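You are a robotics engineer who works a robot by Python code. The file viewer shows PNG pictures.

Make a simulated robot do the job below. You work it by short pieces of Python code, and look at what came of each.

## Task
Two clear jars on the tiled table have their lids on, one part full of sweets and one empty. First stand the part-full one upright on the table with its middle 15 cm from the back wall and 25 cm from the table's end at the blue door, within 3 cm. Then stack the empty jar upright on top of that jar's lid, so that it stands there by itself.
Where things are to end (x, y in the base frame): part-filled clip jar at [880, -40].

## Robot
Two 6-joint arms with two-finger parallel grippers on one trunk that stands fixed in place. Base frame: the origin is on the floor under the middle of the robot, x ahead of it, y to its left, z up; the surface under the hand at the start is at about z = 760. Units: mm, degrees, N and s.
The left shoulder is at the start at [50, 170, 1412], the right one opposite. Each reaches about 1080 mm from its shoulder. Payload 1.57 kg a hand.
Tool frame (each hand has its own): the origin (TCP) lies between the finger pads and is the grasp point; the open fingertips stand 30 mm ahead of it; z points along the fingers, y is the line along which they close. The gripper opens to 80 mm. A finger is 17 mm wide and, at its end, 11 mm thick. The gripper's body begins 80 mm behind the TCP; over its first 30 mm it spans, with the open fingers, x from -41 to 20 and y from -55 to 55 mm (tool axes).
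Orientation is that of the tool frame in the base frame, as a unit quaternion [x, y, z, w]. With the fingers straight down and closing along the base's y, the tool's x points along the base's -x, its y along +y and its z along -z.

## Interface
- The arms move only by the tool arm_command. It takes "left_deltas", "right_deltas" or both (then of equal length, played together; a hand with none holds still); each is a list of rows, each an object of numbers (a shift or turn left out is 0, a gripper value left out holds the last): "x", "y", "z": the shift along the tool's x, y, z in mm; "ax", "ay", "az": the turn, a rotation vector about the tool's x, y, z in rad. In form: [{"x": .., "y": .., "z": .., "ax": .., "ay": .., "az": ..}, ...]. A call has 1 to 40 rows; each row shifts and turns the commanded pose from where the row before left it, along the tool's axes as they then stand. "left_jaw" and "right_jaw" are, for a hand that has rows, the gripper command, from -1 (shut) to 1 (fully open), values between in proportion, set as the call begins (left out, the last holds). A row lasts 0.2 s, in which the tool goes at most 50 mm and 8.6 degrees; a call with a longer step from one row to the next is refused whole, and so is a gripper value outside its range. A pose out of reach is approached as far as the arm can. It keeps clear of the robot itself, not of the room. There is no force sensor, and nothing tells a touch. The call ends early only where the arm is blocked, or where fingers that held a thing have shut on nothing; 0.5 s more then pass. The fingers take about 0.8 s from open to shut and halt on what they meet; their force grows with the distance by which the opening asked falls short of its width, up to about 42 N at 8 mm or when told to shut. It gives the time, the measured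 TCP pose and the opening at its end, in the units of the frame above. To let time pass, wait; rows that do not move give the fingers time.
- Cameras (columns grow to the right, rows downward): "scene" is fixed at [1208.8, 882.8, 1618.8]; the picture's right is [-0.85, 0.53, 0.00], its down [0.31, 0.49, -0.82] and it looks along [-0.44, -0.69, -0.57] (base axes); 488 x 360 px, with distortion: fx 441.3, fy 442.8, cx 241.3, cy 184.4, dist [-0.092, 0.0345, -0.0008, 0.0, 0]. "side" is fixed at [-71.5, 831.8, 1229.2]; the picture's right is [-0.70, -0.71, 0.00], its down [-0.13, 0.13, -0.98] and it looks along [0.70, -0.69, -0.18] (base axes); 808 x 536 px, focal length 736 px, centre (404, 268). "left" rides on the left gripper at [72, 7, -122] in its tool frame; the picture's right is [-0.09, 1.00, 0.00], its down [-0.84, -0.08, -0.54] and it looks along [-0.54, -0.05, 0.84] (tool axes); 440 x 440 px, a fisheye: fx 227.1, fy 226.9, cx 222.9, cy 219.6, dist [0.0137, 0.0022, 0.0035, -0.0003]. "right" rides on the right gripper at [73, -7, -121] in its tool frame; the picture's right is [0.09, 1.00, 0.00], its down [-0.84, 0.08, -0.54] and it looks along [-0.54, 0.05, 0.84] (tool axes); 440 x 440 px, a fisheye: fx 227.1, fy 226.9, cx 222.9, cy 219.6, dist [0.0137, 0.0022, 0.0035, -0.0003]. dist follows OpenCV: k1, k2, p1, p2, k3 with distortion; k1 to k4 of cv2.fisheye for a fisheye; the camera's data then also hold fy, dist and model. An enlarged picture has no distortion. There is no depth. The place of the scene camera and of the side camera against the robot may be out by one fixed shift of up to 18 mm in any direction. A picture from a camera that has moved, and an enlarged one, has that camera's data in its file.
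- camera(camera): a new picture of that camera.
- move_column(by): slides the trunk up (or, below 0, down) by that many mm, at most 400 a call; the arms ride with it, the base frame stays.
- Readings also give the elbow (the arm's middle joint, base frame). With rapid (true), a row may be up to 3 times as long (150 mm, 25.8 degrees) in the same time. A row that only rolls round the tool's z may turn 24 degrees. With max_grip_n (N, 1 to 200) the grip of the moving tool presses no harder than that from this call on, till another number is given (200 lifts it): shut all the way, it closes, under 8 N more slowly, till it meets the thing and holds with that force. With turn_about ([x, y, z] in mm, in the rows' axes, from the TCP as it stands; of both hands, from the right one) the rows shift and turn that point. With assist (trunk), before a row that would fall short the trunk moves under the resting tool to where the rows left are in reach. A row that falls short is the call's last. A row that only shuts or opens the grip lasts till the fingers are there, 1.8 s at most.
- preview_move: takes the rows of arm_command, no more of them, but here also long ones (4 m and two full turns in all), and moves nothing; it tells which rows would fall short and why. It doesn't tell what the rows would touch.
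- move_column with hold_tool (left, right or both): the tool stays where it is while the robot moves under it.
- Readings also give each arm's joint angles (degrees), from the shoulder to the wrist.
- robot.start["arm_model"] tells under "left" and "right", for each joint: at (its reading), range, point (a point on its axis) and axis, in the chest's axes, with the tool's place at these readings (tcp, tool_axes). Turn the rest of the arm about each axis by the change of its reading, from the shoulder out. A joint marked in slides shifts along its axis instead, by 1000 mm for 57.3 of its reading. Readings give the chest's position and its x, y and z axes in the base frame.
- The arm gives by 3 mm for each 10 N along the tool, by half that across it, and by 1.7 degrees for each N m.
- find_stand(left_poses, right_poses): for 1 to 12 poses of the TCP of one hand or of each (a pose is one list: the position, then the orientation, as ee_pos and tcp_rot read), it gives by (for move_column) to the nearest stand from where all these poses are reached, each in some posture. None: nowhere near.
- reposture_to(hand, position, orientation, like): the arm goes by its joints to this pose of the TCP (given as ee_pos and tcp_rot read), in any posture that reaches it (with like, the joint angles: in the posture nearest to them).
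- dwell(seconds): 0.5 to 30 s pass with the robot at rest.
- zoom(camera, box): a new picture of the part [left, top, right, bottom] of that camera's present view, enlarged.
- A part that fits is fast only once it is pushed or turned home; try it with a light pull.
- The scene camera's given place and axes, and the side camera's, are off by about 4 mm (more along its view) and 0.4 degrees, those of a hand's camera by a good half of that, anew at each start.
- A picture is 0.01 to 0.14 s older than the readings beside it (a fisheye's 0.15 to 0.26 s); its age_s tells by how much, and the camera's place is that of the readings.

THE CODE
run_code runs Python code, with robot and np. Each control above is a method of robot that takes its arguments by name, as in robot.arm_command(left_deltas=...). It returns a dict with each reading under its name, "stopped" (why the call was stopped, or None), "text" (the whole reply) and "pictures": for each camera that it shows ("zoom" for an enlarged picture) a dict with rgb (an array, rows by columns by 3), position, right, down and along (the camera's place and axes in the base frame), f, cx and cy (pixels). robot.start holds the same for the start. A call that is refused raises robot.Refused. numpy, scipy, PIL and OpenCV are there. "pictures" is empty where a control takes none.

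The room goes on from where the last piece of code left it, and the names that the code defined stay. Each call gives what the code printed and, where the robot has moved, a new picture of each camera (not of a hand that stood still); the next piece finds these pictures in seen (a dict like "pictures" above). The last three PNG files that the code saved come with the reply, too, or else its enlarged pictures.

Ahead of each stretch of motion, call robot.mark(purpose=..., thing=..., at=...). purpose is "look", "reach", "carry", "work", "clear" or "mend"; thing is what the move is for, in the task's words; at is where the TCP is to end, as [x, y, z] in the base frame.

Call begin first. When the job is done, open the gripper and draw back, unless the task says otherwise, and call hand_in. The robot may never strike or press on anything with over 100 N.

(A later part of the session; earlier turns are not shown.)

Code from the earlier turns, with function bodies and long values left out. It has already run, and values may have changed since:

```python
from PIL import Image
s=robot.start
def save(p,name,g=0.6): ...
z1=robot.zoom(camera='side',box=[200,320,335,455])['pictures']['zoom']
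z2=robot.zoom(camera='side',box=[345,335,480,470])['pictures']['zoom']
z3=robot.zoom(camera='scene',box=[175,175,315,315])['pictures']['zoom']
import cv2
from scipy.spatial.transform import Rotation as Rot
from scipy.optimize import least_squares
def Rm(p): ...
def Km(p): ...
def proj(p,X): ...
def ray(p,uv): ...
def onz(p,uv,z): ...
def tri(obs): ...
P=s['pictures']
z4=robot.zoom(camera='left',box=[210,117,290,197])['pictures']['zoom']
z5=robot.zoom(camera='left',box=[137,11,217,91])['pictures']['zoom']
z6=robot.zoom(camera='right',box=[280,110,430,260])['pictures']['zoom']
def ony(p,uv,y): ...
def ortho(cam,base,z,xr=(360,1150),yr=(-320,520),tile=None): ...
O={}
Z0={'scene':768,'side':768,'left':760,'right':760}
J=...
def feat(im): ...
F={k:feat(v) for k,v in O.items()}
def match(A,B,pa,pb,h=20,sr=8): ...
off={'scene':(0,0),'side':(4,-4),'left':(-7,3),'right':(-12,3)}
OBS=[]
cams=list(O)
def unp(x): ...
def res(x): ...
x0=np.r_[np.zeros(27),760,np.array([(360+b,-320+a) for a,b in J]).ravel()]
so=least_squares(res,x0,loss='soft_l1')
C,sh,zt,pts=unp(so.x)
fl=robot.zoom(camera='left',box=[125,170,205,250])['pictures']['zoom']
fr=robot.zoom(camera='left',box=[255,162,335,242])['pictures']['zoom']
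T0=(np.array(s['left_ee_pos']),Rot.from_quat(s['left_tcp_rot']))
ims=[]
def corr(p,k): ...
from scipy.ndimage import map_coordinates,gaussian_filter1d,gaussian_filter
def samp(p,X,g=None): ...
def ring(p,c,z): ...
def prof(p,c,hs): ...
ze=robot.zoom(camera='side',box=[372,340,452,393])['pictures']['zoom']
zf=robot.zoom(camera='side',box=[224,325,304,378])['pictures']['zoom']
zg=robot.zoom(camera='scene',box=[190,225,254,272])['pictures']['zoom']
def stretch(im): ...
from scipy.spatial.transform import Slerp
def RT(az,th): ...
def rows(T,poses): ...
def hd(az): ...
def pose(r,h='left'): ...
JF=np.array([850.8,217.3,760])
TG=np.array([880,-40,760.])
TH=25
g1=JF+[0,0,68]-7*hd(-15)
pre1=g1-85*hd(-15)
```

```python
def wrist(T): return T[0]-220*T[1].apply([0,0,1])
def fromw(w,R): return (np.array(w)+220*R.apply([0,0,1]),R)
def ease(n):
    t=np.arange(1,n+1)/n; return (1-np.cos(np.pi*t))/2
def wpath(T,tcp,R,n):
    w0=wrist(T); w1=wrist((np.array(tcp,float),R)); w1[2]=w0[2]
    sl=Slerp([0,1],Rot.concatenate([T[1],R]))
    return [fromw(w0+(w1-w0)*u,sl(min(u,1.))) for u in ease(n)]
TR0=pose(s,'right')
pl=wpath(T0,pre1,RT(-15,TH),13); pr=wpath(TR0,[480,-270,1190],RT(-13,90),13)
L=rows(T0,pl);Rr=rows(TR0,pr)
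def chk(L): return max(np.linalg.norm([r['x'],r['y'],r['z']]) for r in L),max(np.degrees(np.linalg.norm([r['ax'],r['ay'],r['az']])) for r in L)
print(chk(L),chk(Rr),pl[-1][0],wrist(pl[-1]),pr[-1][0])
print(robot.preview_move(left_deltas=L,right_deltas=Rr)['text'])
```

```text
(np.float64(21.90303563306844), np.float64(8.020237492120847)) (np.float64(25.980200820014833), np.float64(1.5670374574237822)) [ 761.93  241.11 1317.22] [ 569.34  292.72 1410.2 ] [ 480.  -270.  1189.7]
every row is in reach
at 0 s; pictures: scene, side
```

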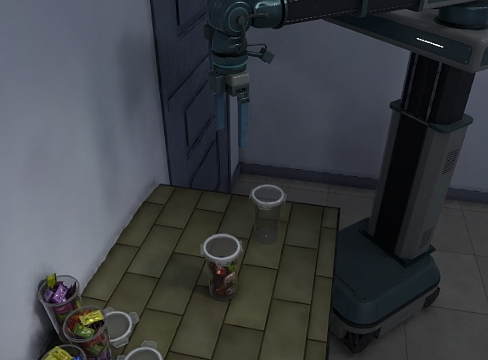

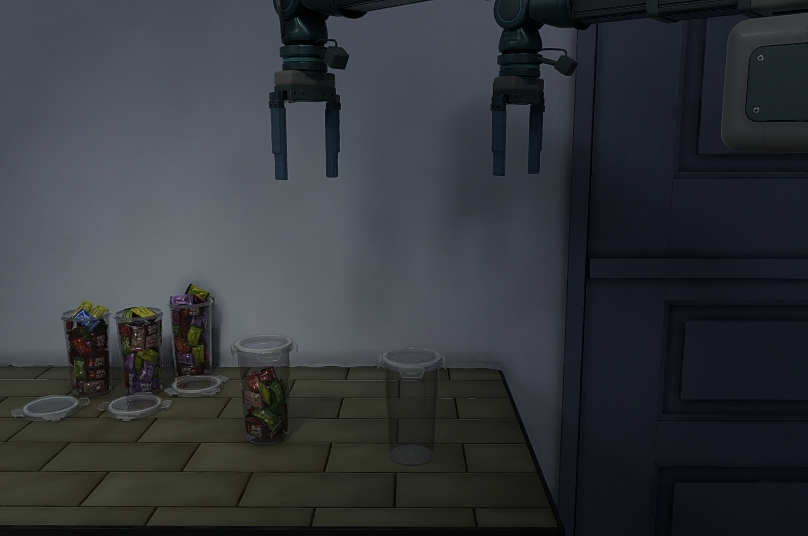

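```python
robot.mark(purpose='reach',thing='part-full jar',at=[float(v) for v in g1])
r=robot.arm_command(left_deltas=L,right_deltas=Rr,left_jaw=1);print(r['text'])
if r['stopped'] is None and np.linalg.norm(pose(r)[0]-pl[-1][0])<8 and np.linalg.norm(pose(r,'right')[0]-pr[-1][0])<8:
    r=robot.move_column(by=-400);print(r['text'])
```

```text
clock: 3.8
left_ee_pos: [761.8, 244.2, 1318.8]
left_tcp_rot: [0.109, 0.836, -0.071, 0.533]
left_grip_width: 79.9
left_joint angles: [13.6, 0.0, 3.2, 4.4, 45.9, -37.2, -52.2]
left_elbow: [468.2, 271.8, 1408.6]
right_ee_pos: [477.7, -272.3, 1190.8]
right_tcp_rot: [0.111, 0.994, -0.002, -0.001]
right_grip_width: 79.9
right_joint angles: [13.3, 0.0, 1.1, 1.1, -0.2, -90.1, -0.6]
right_elbow: [380.7, -249.5, 1412.0]
left joints allow a turn about the tool's z of: [120.0, -220.0]
right joints allow a turn about the tool's z of: [170.0, -170.0]
trunk travel left (down, up): [-917.0, 53.0]
chest position: [1.5, -0.3, 1411.4]
chest axes: [[1.0, 0.0, -0.001], [0.0, 1.0, 0.0], [0.001, 0.0, 1.0]]
clock: 8.8
left_ee_pos: [761.5, 242.2, 917.7]
left_tcp_rot: [0.109, 0.836, -0.071, 0.533]
left_grip_width: 79.9
left_joint angles: [13.5, 0.0, 3.2, 4.4, 45.8, -37.2, -52.1]
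left_elbow: [470.2, 270.8, 1012.1]
right_ee_pos: [478.6, -272.4, 791.1]
right_tcp_rot: [0.111, 0.994, -0.002, -0.001]
right_grip_width: 79.9
right_joint angles: [13.4, 0.0, 1.2, 1.1, -0.1, -90.1, -0.7]
right_elbow: [380.7, -247.8, 1012.3]
trunk travel left (down, up): [-517.0, 453.0]
chest position: [0.1, 0.8, 1012.0]
chest axes: [[1.0, 0.0, -0.001], [0.0, 1.0, 0.0], [0.001, 0.0, 1.0]]
at 9 s; pictures: scene, right, left, side
```

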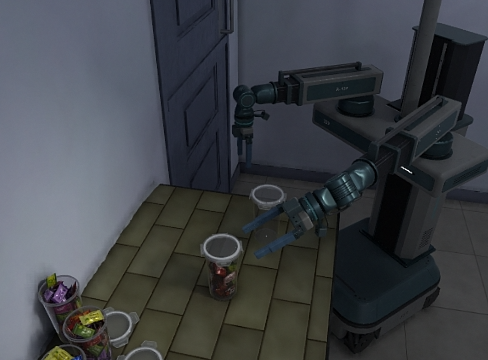

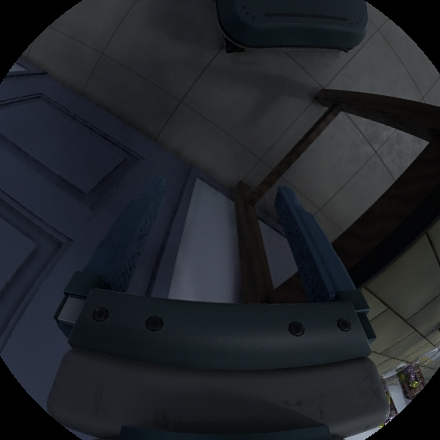

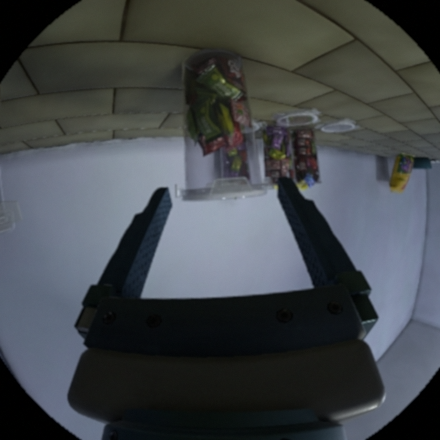

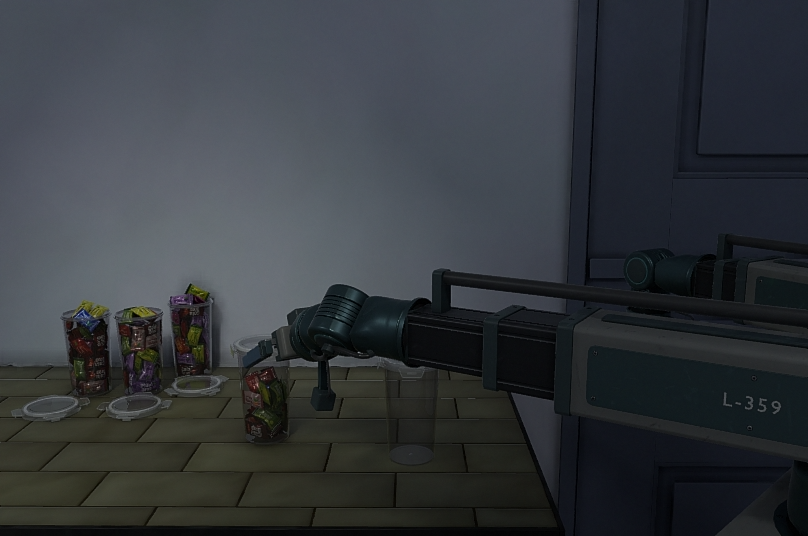

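```python
r=robot.move_column(by=-89);print(r['text'])
CMD=(pl[-1][0]+[0,0,-489],pl[-1][1])
def toolcam(p,T):
    q=dict(p); Ri=T[1].inv(); q['position']=Ri.apply(p['position']-T[0])+np.array([1.0,-0.85,-1.0])
    for a in('right','down','along'): q[a]=Ri.apply(p[a])
    return q
def tobase(q,T):
    p=dict(q); p['position']=T[0]+T[1].apply(q['position'])
    for a in('right','down','along'): p[a]=T[1].apply(q[a])
    return p
def rad(h): return 33.5+0.039*h
def overlay(p,bases,sc=2,R=None):
    im=cv2.resize(stretch(255*(p['rgb']/255.)**.6),None,fx=sc,fy=sc,interpolation=cv2.INTER_CUBIC)
    an=np.radians(np.arange(0,360,6))
    for b in bases:
        b=np.array(b,float)
        Xs=[b+np.stack([rr*np.cos(an),rr*np.sin(an),0*an+h],1) for h,rr in((0,33.5),(151.3,42.3))]
        d=p['position']-b; a0=np.arctan2(d[1],d[0]); D=np.hypot(d[0],d[1])
        for h in range(5,140,8):
            for sg in(-1,1):
                a=a0+sg*np.arccos(rad(d[2])/D); Xs.append((b+[rad(h)*np.cos(a),rad(h)*np.sin(a),h])[None])
        for q in proj(p,np.vstack(Xs))*sc: cv2.circle(im,(int(q[0]),int(q[1])),1,(255,0,0),-1)
    return im
def boxof(p,X,m=10):
    uv=proj(p,X); H,W=p['rgb'].shape[:2]
    return [int(max(0,uv[:,0].min()-m)),int(max(0,uv[:,1].min()-m)),int(min(W,uv[:,0].max()+m)),int(min(H,uv[:,1].max()+m))]
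def cyl(b,h0=0,h1=155,rr=48):
    an=np.radians(np.arange(0,360,20)); return np.vstack([np.array(b)+np.stack([rr*np.cos(an),rr*np.sin(an),0*an+h],1) for h in(h0,h1)])
c=robot.camera(camera='left'); pc=c['pictures']['left']
zr=robot.zoom(camera='left',box=boxof(pc,cyl(JF),4)); z=zr['pictures']['zoom']; print(zr.keys())
print(toolcam(z,pose(r))['position'])
q=tobase(toolcam(z,pose(r)),CMD)
Image.fromarray(overlay(q,[JF])).save('a.png')
```

```text
clock: 10.4
left_ee_pos: [761.7, 242.8, 829.7]
left_tcp_rot: [0.109, 0.836, -0.071, 0.533]
left_grip_width: 79.9
left_joint angles: [13.5, 0.0, 3.3, 4.4, 45.8, -37.2, -52.1]
left_elbow: [469.5, 270.1, 923.2]
right_ee_pos: [478.3, -272.6, 702.9]
right_tcp_rot: [0.111, 0.994, -0.002, -0.001]
right_grip_width: 79.9
right_joint angles: [13.4, 0.0, 1.2, 1.1, -0.1, -90.1, -0.6]
right_elbow: [382.1, -248.1, 923.4]
trunk travel left (down, up): [-428.0, 542.0]
chest position: [2.2, -0.1, 923.5]
chest axes: [[1.0, 0.0, -0.001], [0.0, 1.0, 0.0], [0.001, 0.0, 1.0]]
dict_keys(['stopped', 'text', '2.19 times; it has an f, cx and cy of its own', 'pictures'])
[  74.2     6.48 -122.4 ]
at 10 s; pictures: scene, right, left, side, a.png
```

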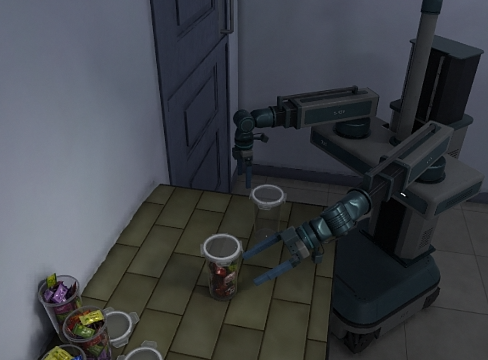

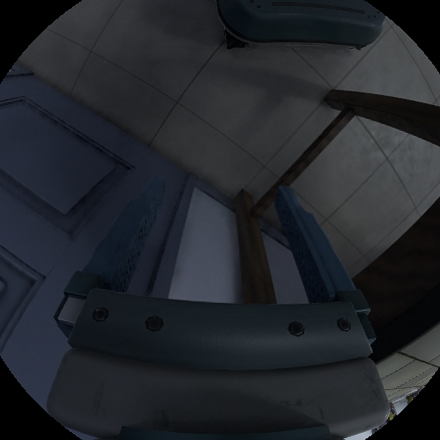

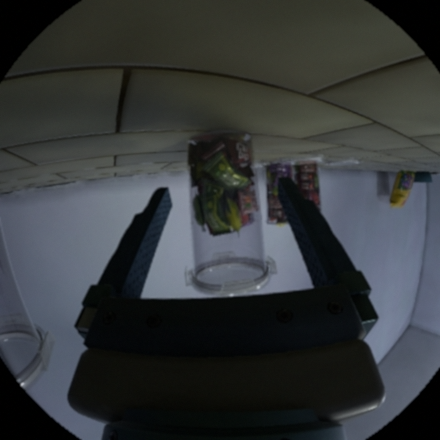

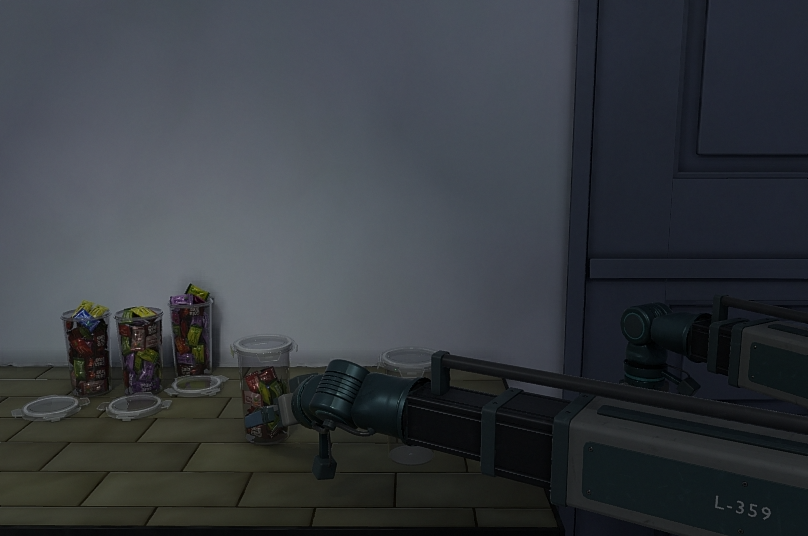

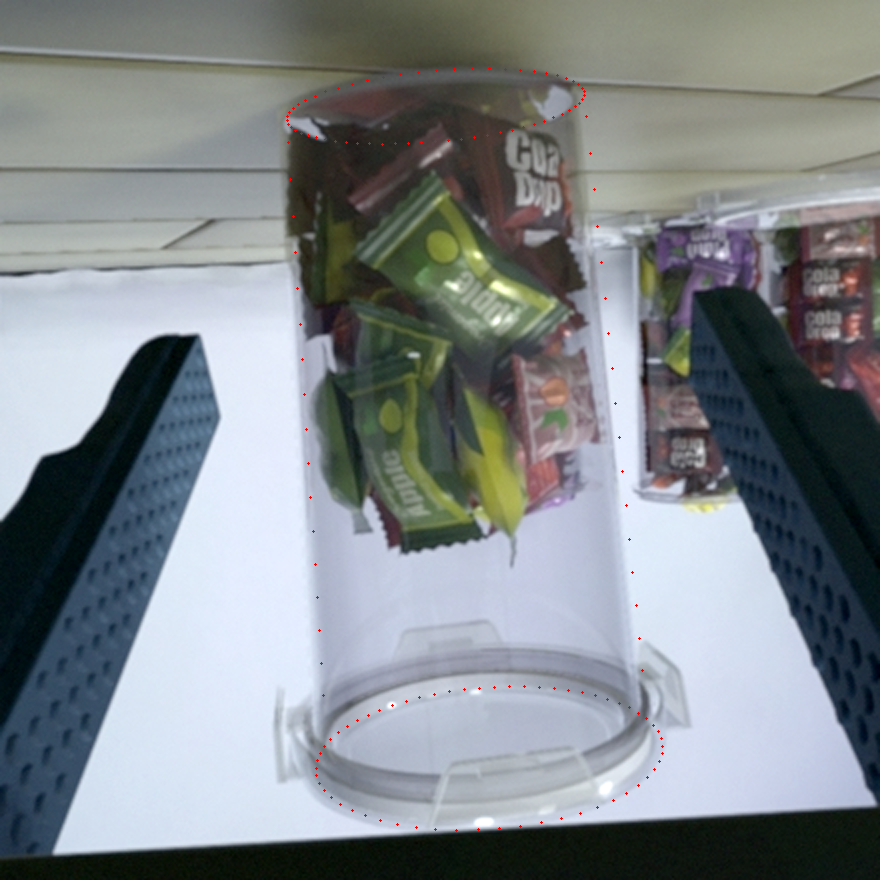

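```python
MT=toolcam(P['left'],T0); print(MT['position'],Rm(MT))
def hc(p,T):
    q=dict(p)
    for a in('position','right','down','along'): q[a]=MT[a]
    return tobase(q,T)
T=pose(r); R1=RT(-15,TH)
print('rot err',np.degrees((T[1]*R1.inv()).as_rotvec()))
w0=wrist(T); w1=wrist((g1,T[1])); w1[2]=w0[2]; d=w1-w0; al=hd(-15)*(d@hd(-15)); lat=d-al
pl=[fromw(w0+al*u+lat*min(1,u*3),T[1]) for u in ease(9)]
L=rows(T,pl); print(lat,robot.preview_move(left_deltas=L)['text'])
r=robot.arm_command(left_deltas=L);print(r['text'])
T=pose(r)
z=robot.zoom(camera='left',box=[110,85,340,315])['pictures']['zoom']
Image.fromarray(overlay(hc(z,T),[JF])).save('a.png')
z=robot.zoom(camera='scene',box=[180,222,300,310])['pictures']['zoom']
Image.fromarray(overlay(corr(z,'scene'),[JF])).save('b.png')
```

```text
[  72.8     6.59 -122.19] [[-0.09  1.    0.  ]
 [-0.84 -0.08 -0.54]
 [-0.54 -0.05  0.84]]
rot err [-0.15 -0.02  0.05]
[-0.41 -1.52  0.  ] every row is in reach
clock: 12.5
left_ee_pos: [843.8, 220.1, 829.6]
left_tcp_rot: [0.109, 0.837, -0.071, 0.532]
left_grip_width: 79.9
left_joint angles: [9.6, 0.0, 5.4, 6.5, 41.8, -34.5, -47.2]
left_elbow: [550.3, 256.3, 922.0]
right_ee_pos: [478.3, -272.5, 702.9]
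right_tcp_rot: [0.111, 0.994, -0.002, -0.001]
right_grip_width: 79.9
right_joint angles: [13.4, 0.0, 1.2, 1.1, -0.2, -90.1, -0.6]
right_elbow: [382.1, -248.1, 923.4]
left joints allow a turn about the tool's z of: [120.0, -220.0]
trunk travel left (down, up): [-428.0, 542.0]
chest position: [2.3, -0.1, 923.5]
chest axes: [[1.0, 0.0, -0.0012], [0.0, 1.0, 0.0], [0.0012, 0.0, 1.0]]
at 13 s; pictures: scene, left, side, a.png, b.png
```

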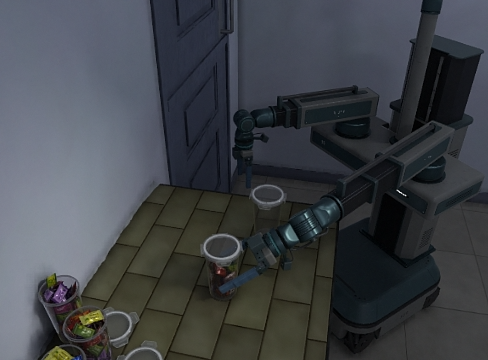

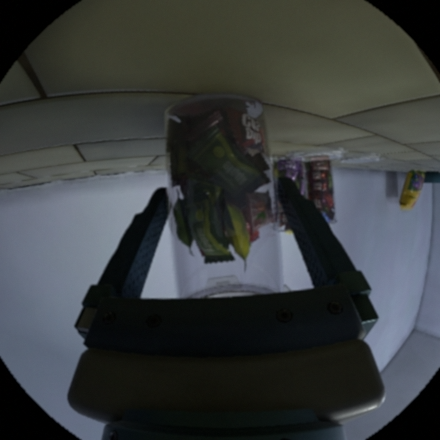

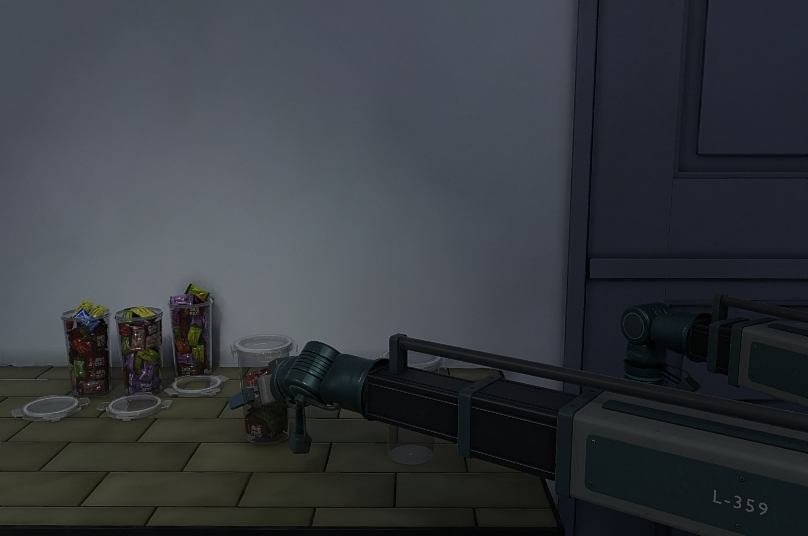

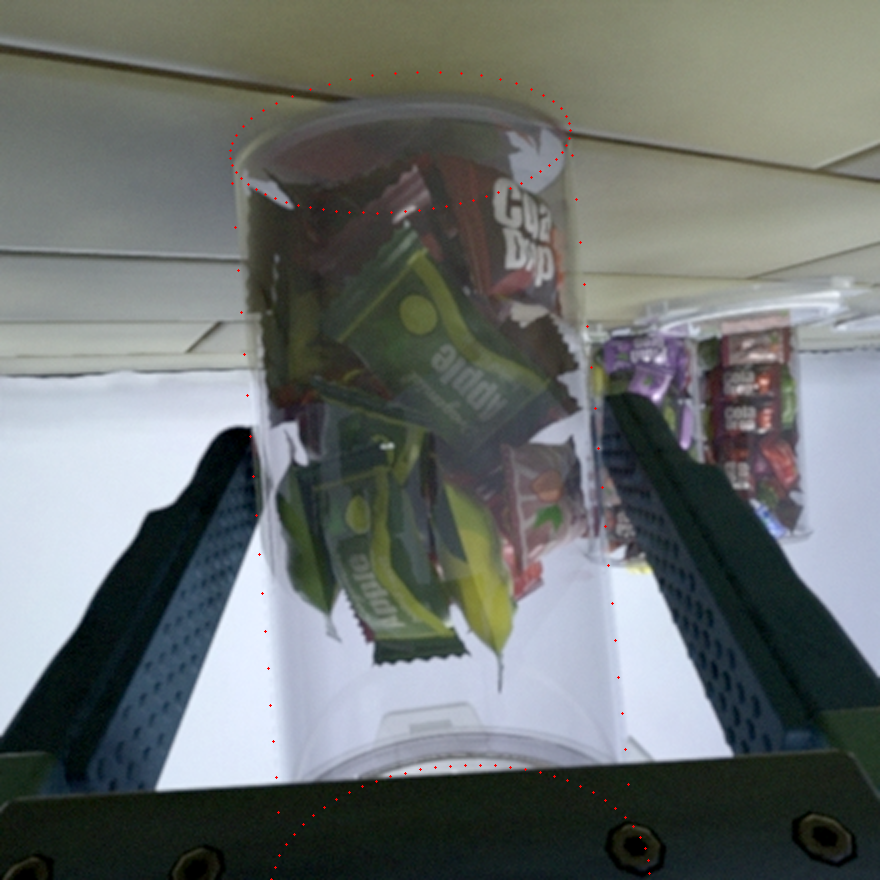

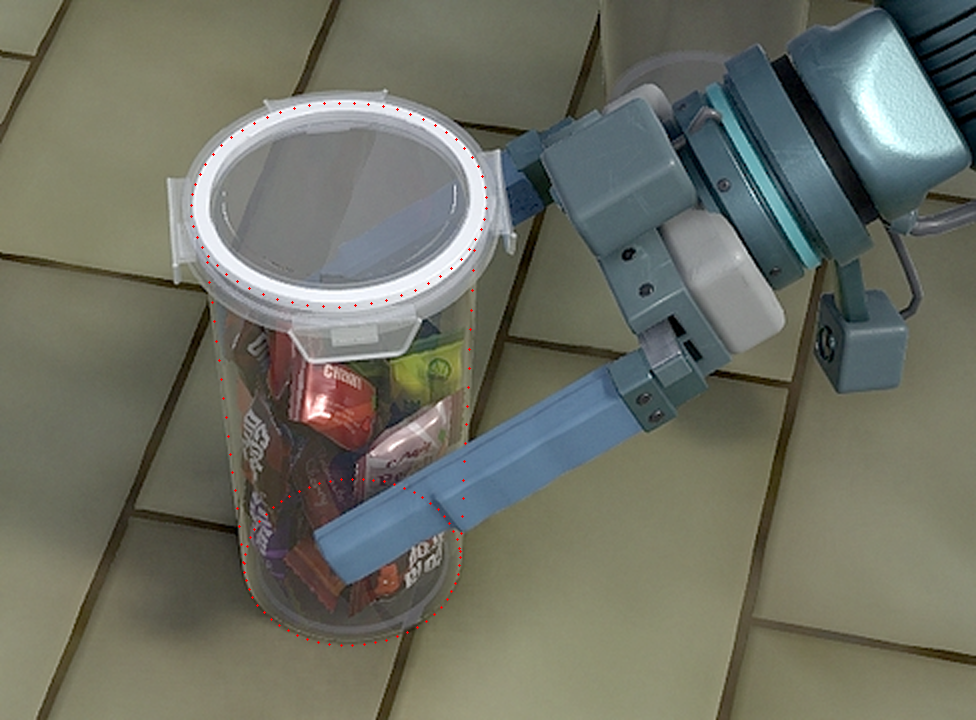

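```python
r=robot.arm_command(left_deltas=[{}],left_jaw=-1,max_grip_n=20);print(r['text'])
Tg1=pose(r)
if 66<r['left_grip_width']<76:
    robot.mark(purpose='carry',thing='part-full jar',at=[float(v) for v in TG+[0,0,69.6]-7*hd(10)])
    r=robot.move_column(by=140);print(r['text'])
T=pose(r)
jb=T[0]+T[1].apply(Tg1[1].inv().apply(JF-Tg1[0]));print(jb)
z=robot.zoom(camera='left',box=[110,85,340,315])['pictures']['zoom']
Image.fromarray(overlay(hc(z,T),[jb])).save('a.png')
z=robot.zoom(camera='scene',box=boxof(corr(P['scene'],'scene'),cyl(jb),6))['pictures']['zoom']
Image.fromarray(overlay(corr(z,'scene'),[jb])).save('b.png')
```

```text
clock: 14.2
left_ee_pos: [843.9, 220.1, 829.4]
left_tcp_rot: [0.109, 0.837, -0.072, 0.532]
left_grip_width: 74.2
left_joint angles: [9.6, 0.0, 5.4, 6.5, 41.8, -34.6, -47.2]
left_elbow: [550.3, 256.3, 922.0]
right_ee_pos: [478.3, -272.5, 702.8]
right_tcp_rot: [0.111, 0.994, -0.002, -0.001]
right_grip_width: 79.9
right_joint angles: [13.4, 0.0, 1.2, 1.1, -0.2, -90.1, -0.6]
right_elbow: [382.1, -248.1, 923.4]
left joints allow a turn about the tool's z of: [120.0, -220.0]
trunk travel left (down, up): [-428.0, 542.0]
chest position: [2.3, -0.1, 923.5]
chest axes: [[1.0, 0.0, -0.0012], [0.0, 1.0, 0.0], [0.0012, 0.0, 1.0]]
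clock: 16.4
left_ee_pos: [845.0, 219.5, 968.3]
left_tcp_rot: [0.11, 0.836, -0.07, 0.533]
left_grip_width: 78.7
left_joint angles: [9.5, 0.0, 5.5, 6.5, 41.7, -34.4, -47.2]
left_elbow: [551.1, 253.4, 1061.7]
right_ee_pos: [479.0, -271.8, 841.2]
right_tcp_rot: [0.111, 0.994, -0.002, -0.002]
right_grip_width: 79.9
right_joint angles: [13.4, 0.0, 1.2, 1.1, -0.2, -90.1, -0.6]
right_elbow: [380.7, -249.4, 1063.5]
trunk travel left (down, up): [-568.0, 402.0]
chest position: [1.3, 0.4, 1062.3]
chest axes: [[1.0, 0.0, -0.0013], [0.0, 1.0, 0.0], [0.0013, 0.0, 1.0]]
[852.13 216.98 898.91]
at 16 s; pictures: scene, right, left, side, a.png, b.png
```

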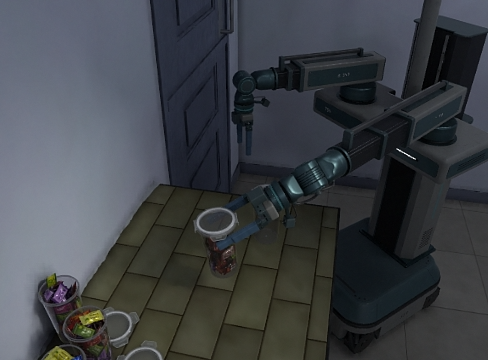

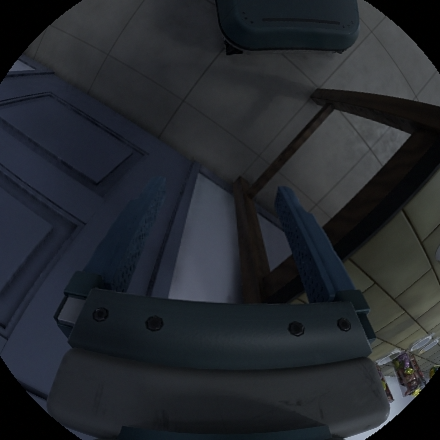

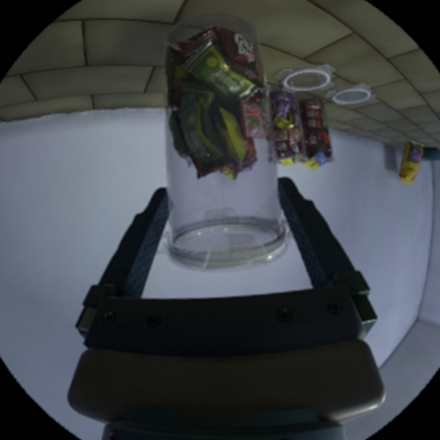

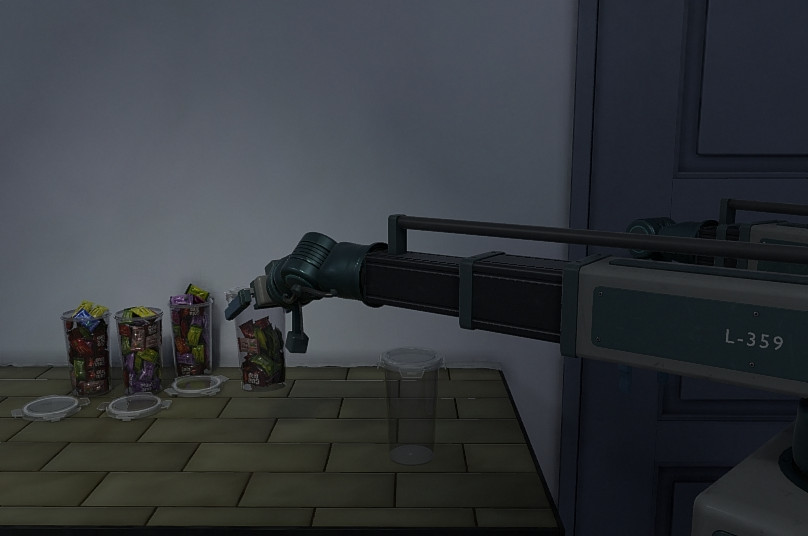

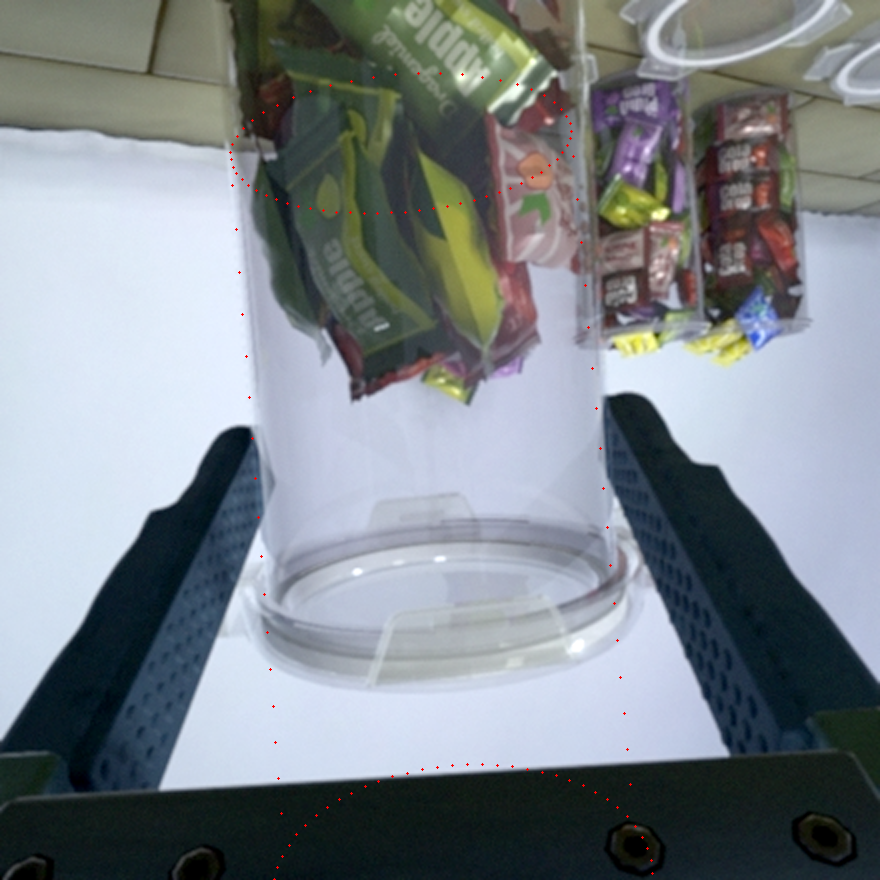

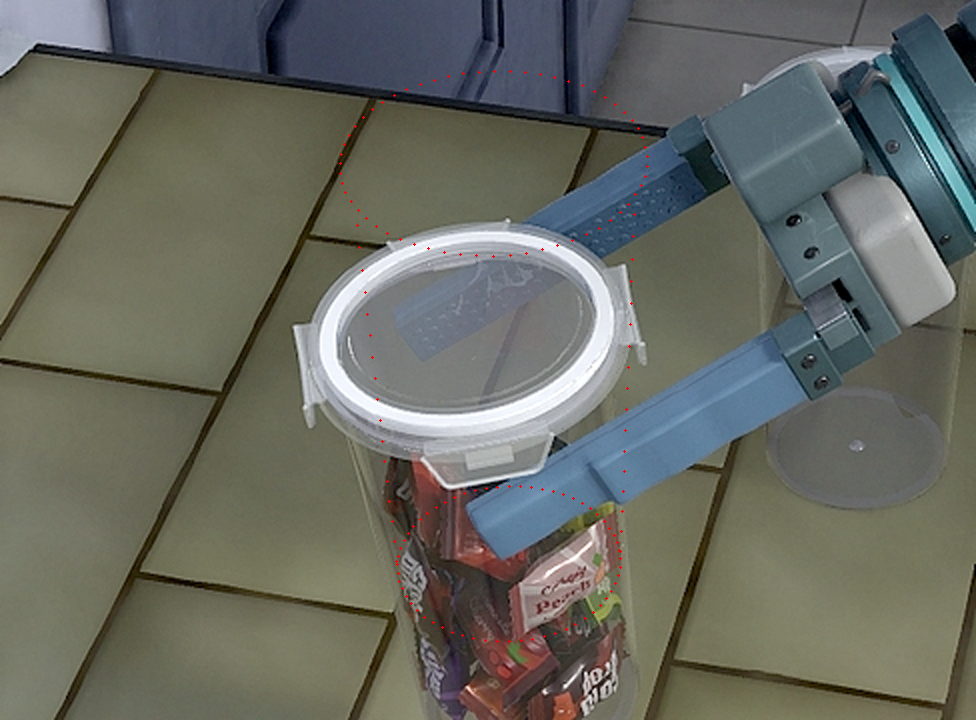

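```python
a=robot.zoom(camera='scene',box=[165,200,280,285])['pictures']['zoom']
b=robot.zoom(camera='left',box=[85,5,360,280])['pictures']['zoom']
c=robot.zoom(camera='side',box=[175,275,363,400])['pictures']['zoom']
for n,z in zip('abc',(a,b,c)): Image.fromarray(overlay(z,[])).save(n+'.png')
print(robot.camera(camera='left')['text'])
```

```text
taken
at 16 s; pictures: a.png, b.png, c.png
```

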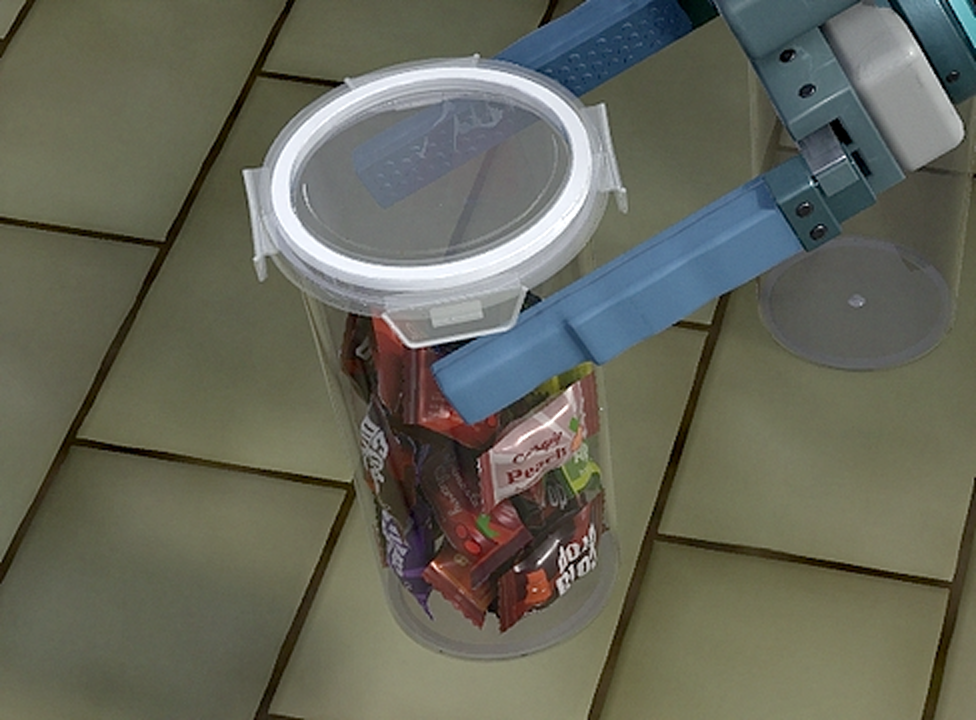

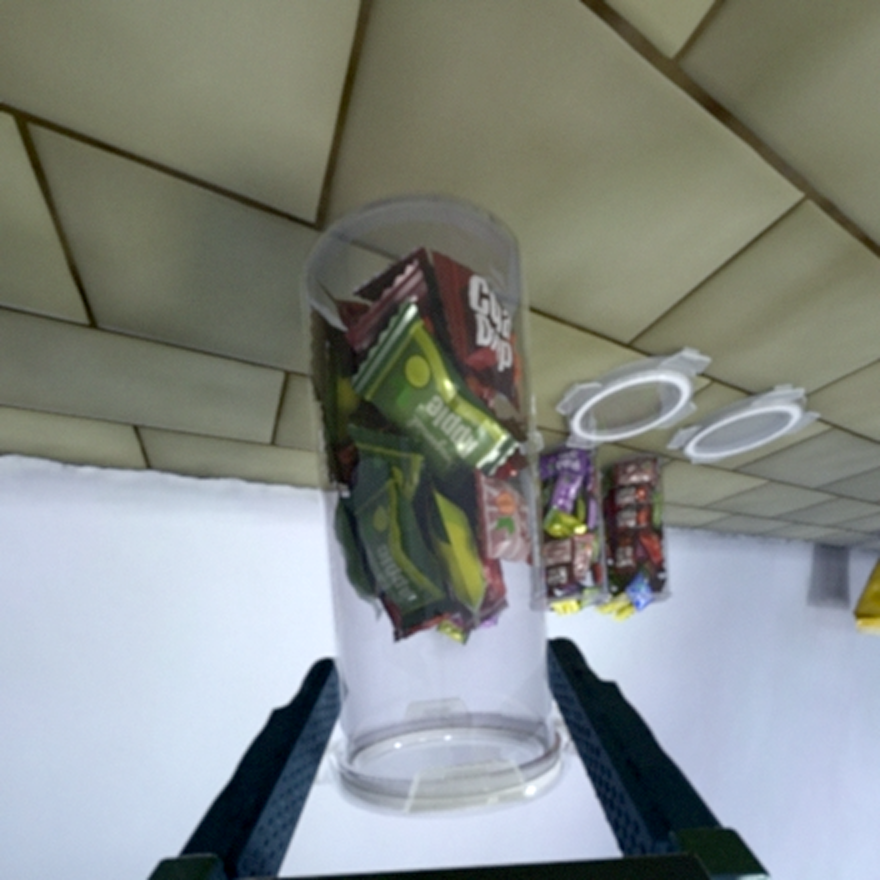

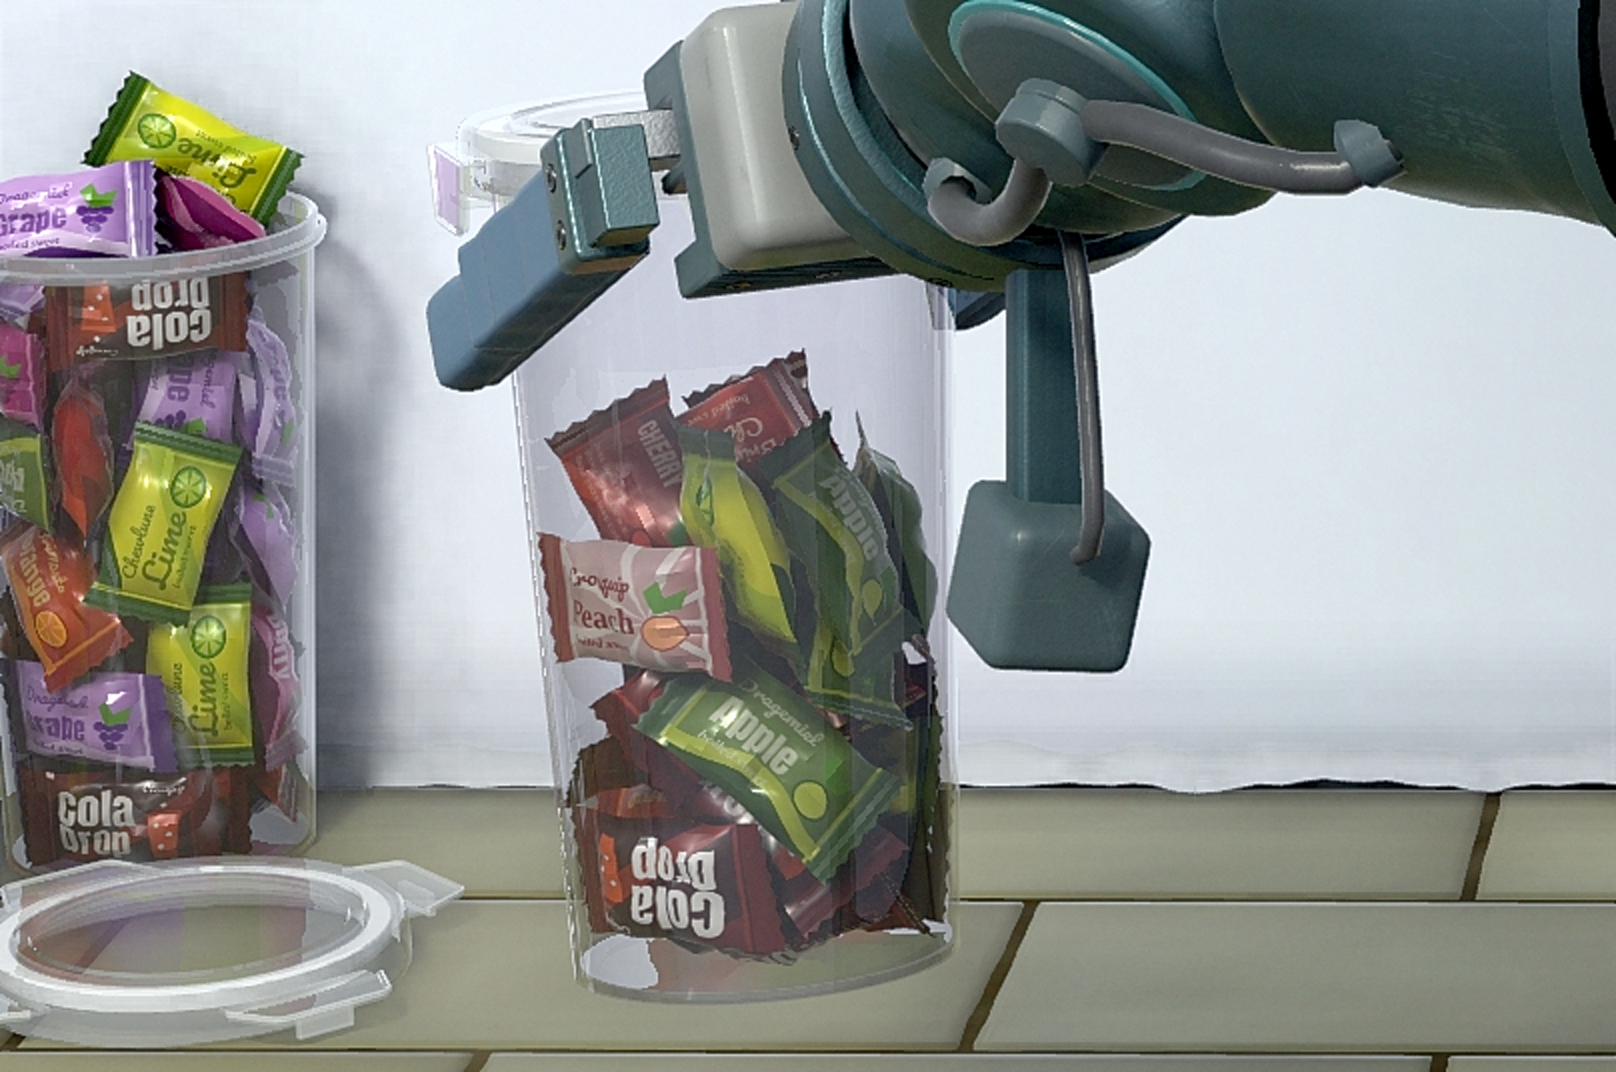

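```python
def axis_of(x): v=np.array([np.tan(np.radians(x[3])),np.tan(np.radians(x[4])),1]); return v/np.linalg.norm(v)
def fitjar(obs,x0):
    D=[(p['position'],ray(p,uv),k) for p,k,uvs in obs for uv in uvs]
    def res(x):
        b=x[:3];n=axis_of(x);o=[]
        for c,d,k in D:
            if k=='sil':
                m=np.cross(d,n);m/=np.linalg.norm(m); t=np.linalg.lstsq(np.stack([d,-n],1),b-c,rcond=None)[0]
                o.append(abs((c-b)@m)-rad(t[1]))
            else:
                h,rr={'ring':(151.3,42.3),'base':(2,33.5)}[k]; q=b+h*n; X=c+d*((q-c)@n)/(d@n); v=X-q; u=v/np.linalg.norm(v)
                m=np.cross(d,np.cross(n,u));m/=np.linalg.norm(m); o.append((np.linalg.norm(v)-rr)*abs(u@m))
        return o
    f=least_squares(res,x0,loss='soft_l1',f_scale=.5); return f.x,np.round(f.fun,1)
A,B,Cc=corr(a,'scene'),hc(b,T),corr(c,'side')
h2=lambda l:np.array(l)/2
x,e=fitjar([(A,'ring',h2([(271,195),(592,155),(465,68),(395,281)])),(A,'base',h2([(495,659),(420,638),(590,630)])),(A,'sil',h2([(303,300),(386,590),(620,560)])),
 (Cc,'sil',h2([(513,375),(577,975),(955,330),(960,940)])),(Cc,'base',h2([(720,1001)])),(B,'sil',h2([(302,290),(334,640),(524,260),(547,620)]))],[850,217,845,8,-2])
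print(x,e); n=axis_of(x)
print('tilt fwd/lat',np.degrees(np.arcsin(n@hd(-15))),np.degrees(np.arcsin(n@hd(75))))
bt=T[1].inv().apply(x[:3]-T[0]);nt=T[1].inv().apply(n); hh=-bt[0]/nt[0]; print(bt,nt,hh,bt+hh*nt)
```

```text
[847.33 220.53 842.15   5.49  -2.25] [-0.  -0.   0.6 -0.7  0.1 -0.5  1.8  1.4  0.1 -0.2  0.7 -0.   0.9  0.4
  0.8 -0.7 -0.5 -0.7  0.3]
tilt fwd/lat 5.877181147017258 -0.7454588210973032
[113.53   1.57  55.03] [-0.94 -0.01 -0.33] 120.14772932324972 [ 0.    0.03 15.75]
at 16 s; pictures: none, as the robot has not moved
```

```python
robot.mark(purpose='mend',thing='part-full jar',at=[float(v) for v in T[0]])
r=robot.arm_command(left_deltas=[{}],left_jaw=-1,max_grip_n=200);print(r['text'])
T=pose(r)
a=robot.zoom(camera='scene',box=[165,200,280,285])['pictures']['zoom']
b=robot.zoom(camera='left',box=[85,5,360,280])['pictures']['zoom']
for n,z in zip('ab',(a,b)): Image.fromarray(overlay(z,[])).save(n+'.png')
```

```text
clock: 17.1
left_ee_pos: [844.9, 219.9, 968.3]
left_tcp_rot: [0.11, 0.836, -0.07, 0.533]
left_grip_width: 78.3
left_joint angles: [9.6, 0.0, 5.5, 6.5, 41.7, -34.4, -47.3]
left_elbow: [552.7, 254.1, 1062.6]
right_ee_pos: [478.8, -271.8, 841.3]
right_tcp_rot: [0.111, 0.994, -0.002, -0.001]
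right_grip_width: 79.9
right_joint angles: [13.4, 0.0, 1.1, 1.1, -0.1, -90.1, -0.6]
right_elbow: [380.6, -251.9, 1064.4]
left joints allow a turn about the tool's z of: [120.0, -220.0]
trunk travel left (down, up): [-568.0, 402.0]
chest position: [1.2, 0.4, 1062.4]
chest axes: [[1.0, 0.0, -0.0013], [0.0, 1.0, 0.0], [0.0013, 0.0, 1.0]]
at 17 s; pictures: scene, side, a.png, b.png
```

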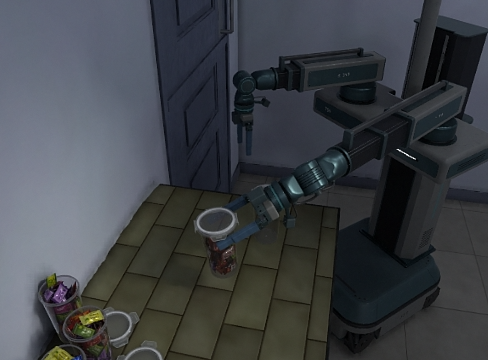

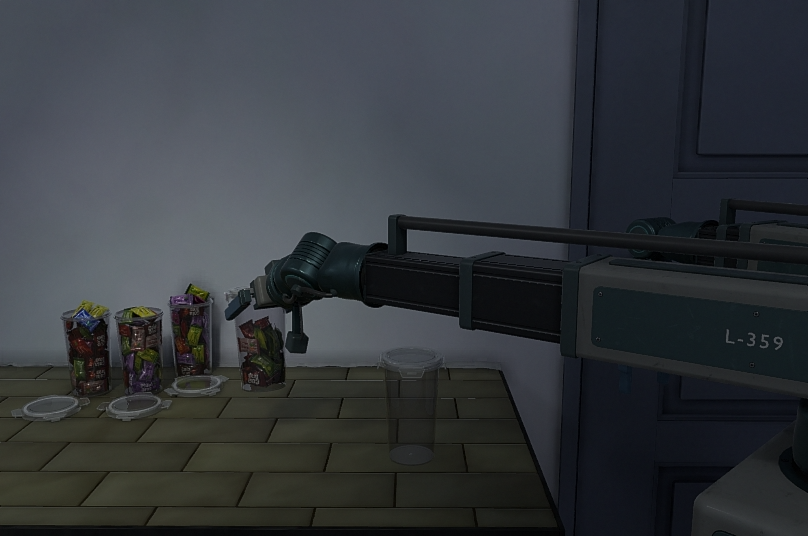

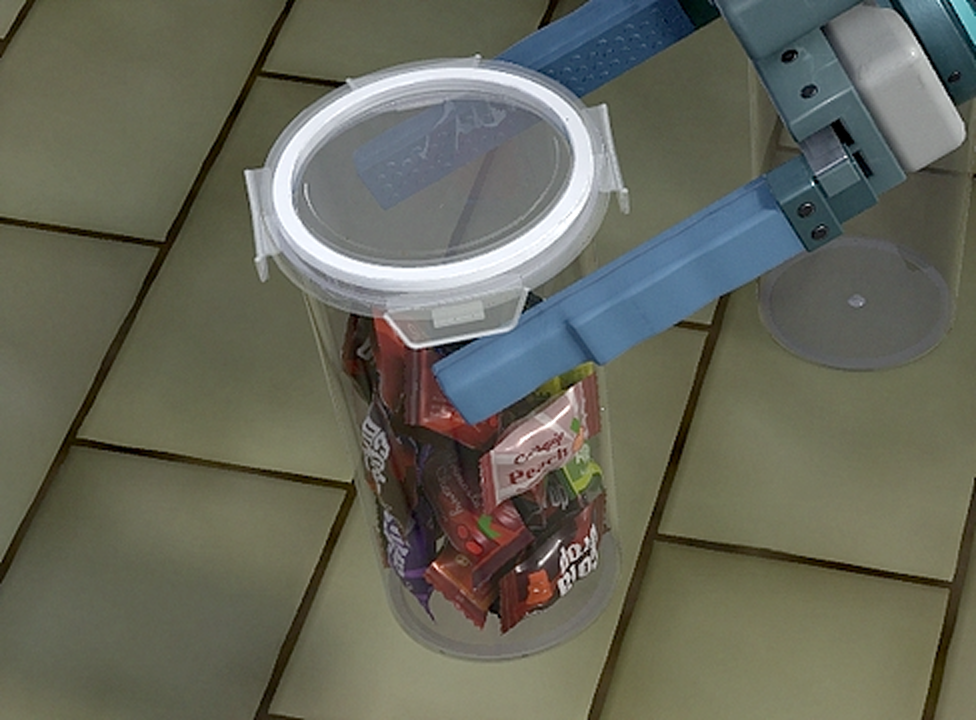

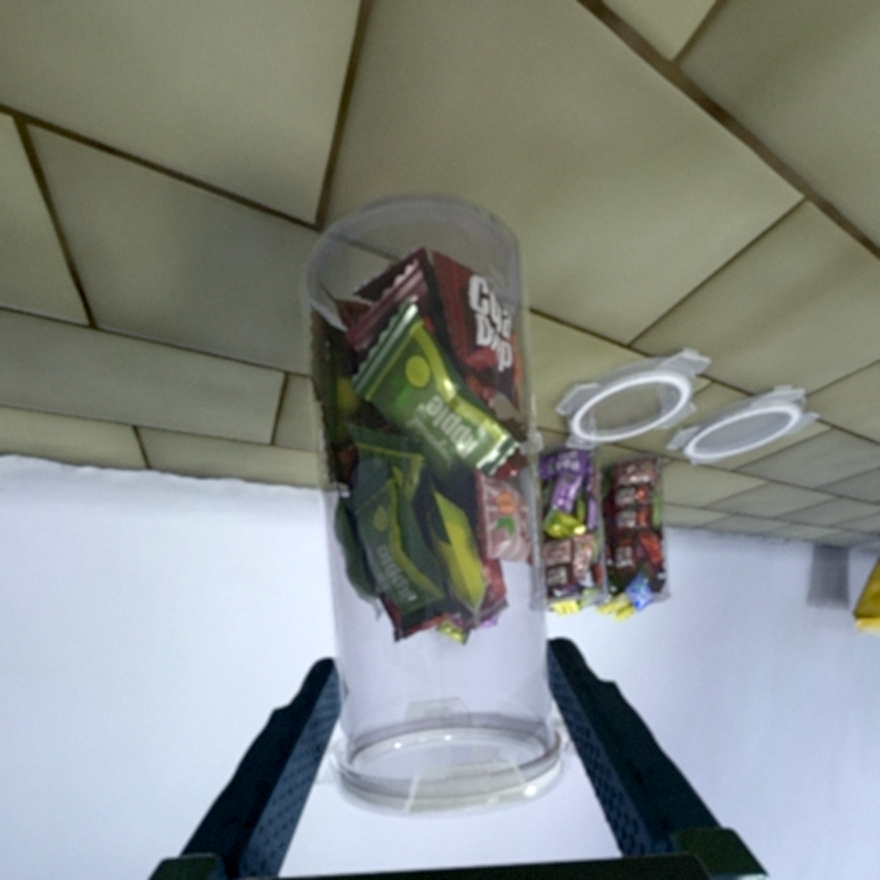

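```python
def rad(h): return 33.5+0.043*h
def azth(R):
    z=R.apply([0,0,1]); return np.degrees(np.arctan2(z[1],z[0])),np.degrees(np.arcsin(-z[2]))
az0,th0=azth(T[1]); w0=wrist(T); th1=th0-5.9; R2=RT(10,th1)
offs=R2.apply(bt+[0,0,220]); w1=TG-offs; w1[2]=w0[2]
n=16
pl=[fromw(w0+(w1-w0)*u,RT(az0+(10-az0)*u,th0+(th1-th0)*v)) for u,v in zip(ease(n),np.r_[ease(7),np.ones(n-7)])]
L=rows(T,pl); pv=robot.preview_move(left_deltas=L)['text'];print(az0,th0,w1,chk(L),pv)
if pv.startswith('every'):
    robot.mark(purpose='carry',thing='part-full jar',at=[float(v) for v in TG-R2.apply(bt)])
    r=robot.arm_command(left_deltas=L);print(r['text'])
T=pose(r); jb=T[0]+T[1].apply(bt);print(jb,T[1].apply(nt))
def views(bs,T,lb=[85,5,360,280],m=6):
    X=np.vstack([cyl(b) for b in bs])
    a=corr(robot.zoom(camera='scene',box=boxof(corr(P['scene'],'scene'),X,m))['pictures']['zoom'],'scene')
    b=hc(robot.zoom(camera='left',box=lb)['pictures']['zoom'],T)
    c=corr(robot.zoom(camera='side',box=boxof(corr(P['side'],'side'),X,m))['pictures']['zoom'],'side')
    for n,z in zip('abc',(a,b,c)): Image.fromarray(overlay(z,bs)).save(n+'.png')
    return a,b,c
A,B,Cc=views([jb],T)
```

```text
-14.977811236946524 24.961762841457755 [ 660.78  -80.25 1061.14] (np.float64(25.52148748361641), np.float64(2.436464618736982)) every row is in reach
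clock: 20.6
left_ee_pos: [865.2, -44.4, 989.3]
left_tcp_rot: [-0.069, 0.812, 0.049, 0.577]
left_grip_width: 78.3
left_joint angles: [-22.3, 0.0, 6.9, 7.9, -57.0, -36.7, 62.6]
left_elbow: [567.1, -38.1, 1065.3]
right_ee_pos: [478.8, -272.2, 841.1]
right_tcp_rot: [0.111, 0.994, -0.002, -0.001]
right_grip_width: 79.9
right_joint angles: [13.4, 0.0, 1.1, 1.1, -0.1, -90.1, -0.6]
right_elbow: [380.6, -251.9, 1064.4]
left joints allow a turn about the tool's z of: [230.0, -110.0]
trunk travel left (down, up): [-568.0, 402.0]
chest position: [0.2, -0.3, 1062.7]
chest axes: [[1.0, 0.0, -0.0013], [0.0, 1.0, 0.0005], [0.0013, -0.0005, 1.0]]
[879.35 -40.39 863.98] [ 0.   -0.01  1.  ]
at 21 s; pictures: scene, left, side, a.png, b.png, c.png
```

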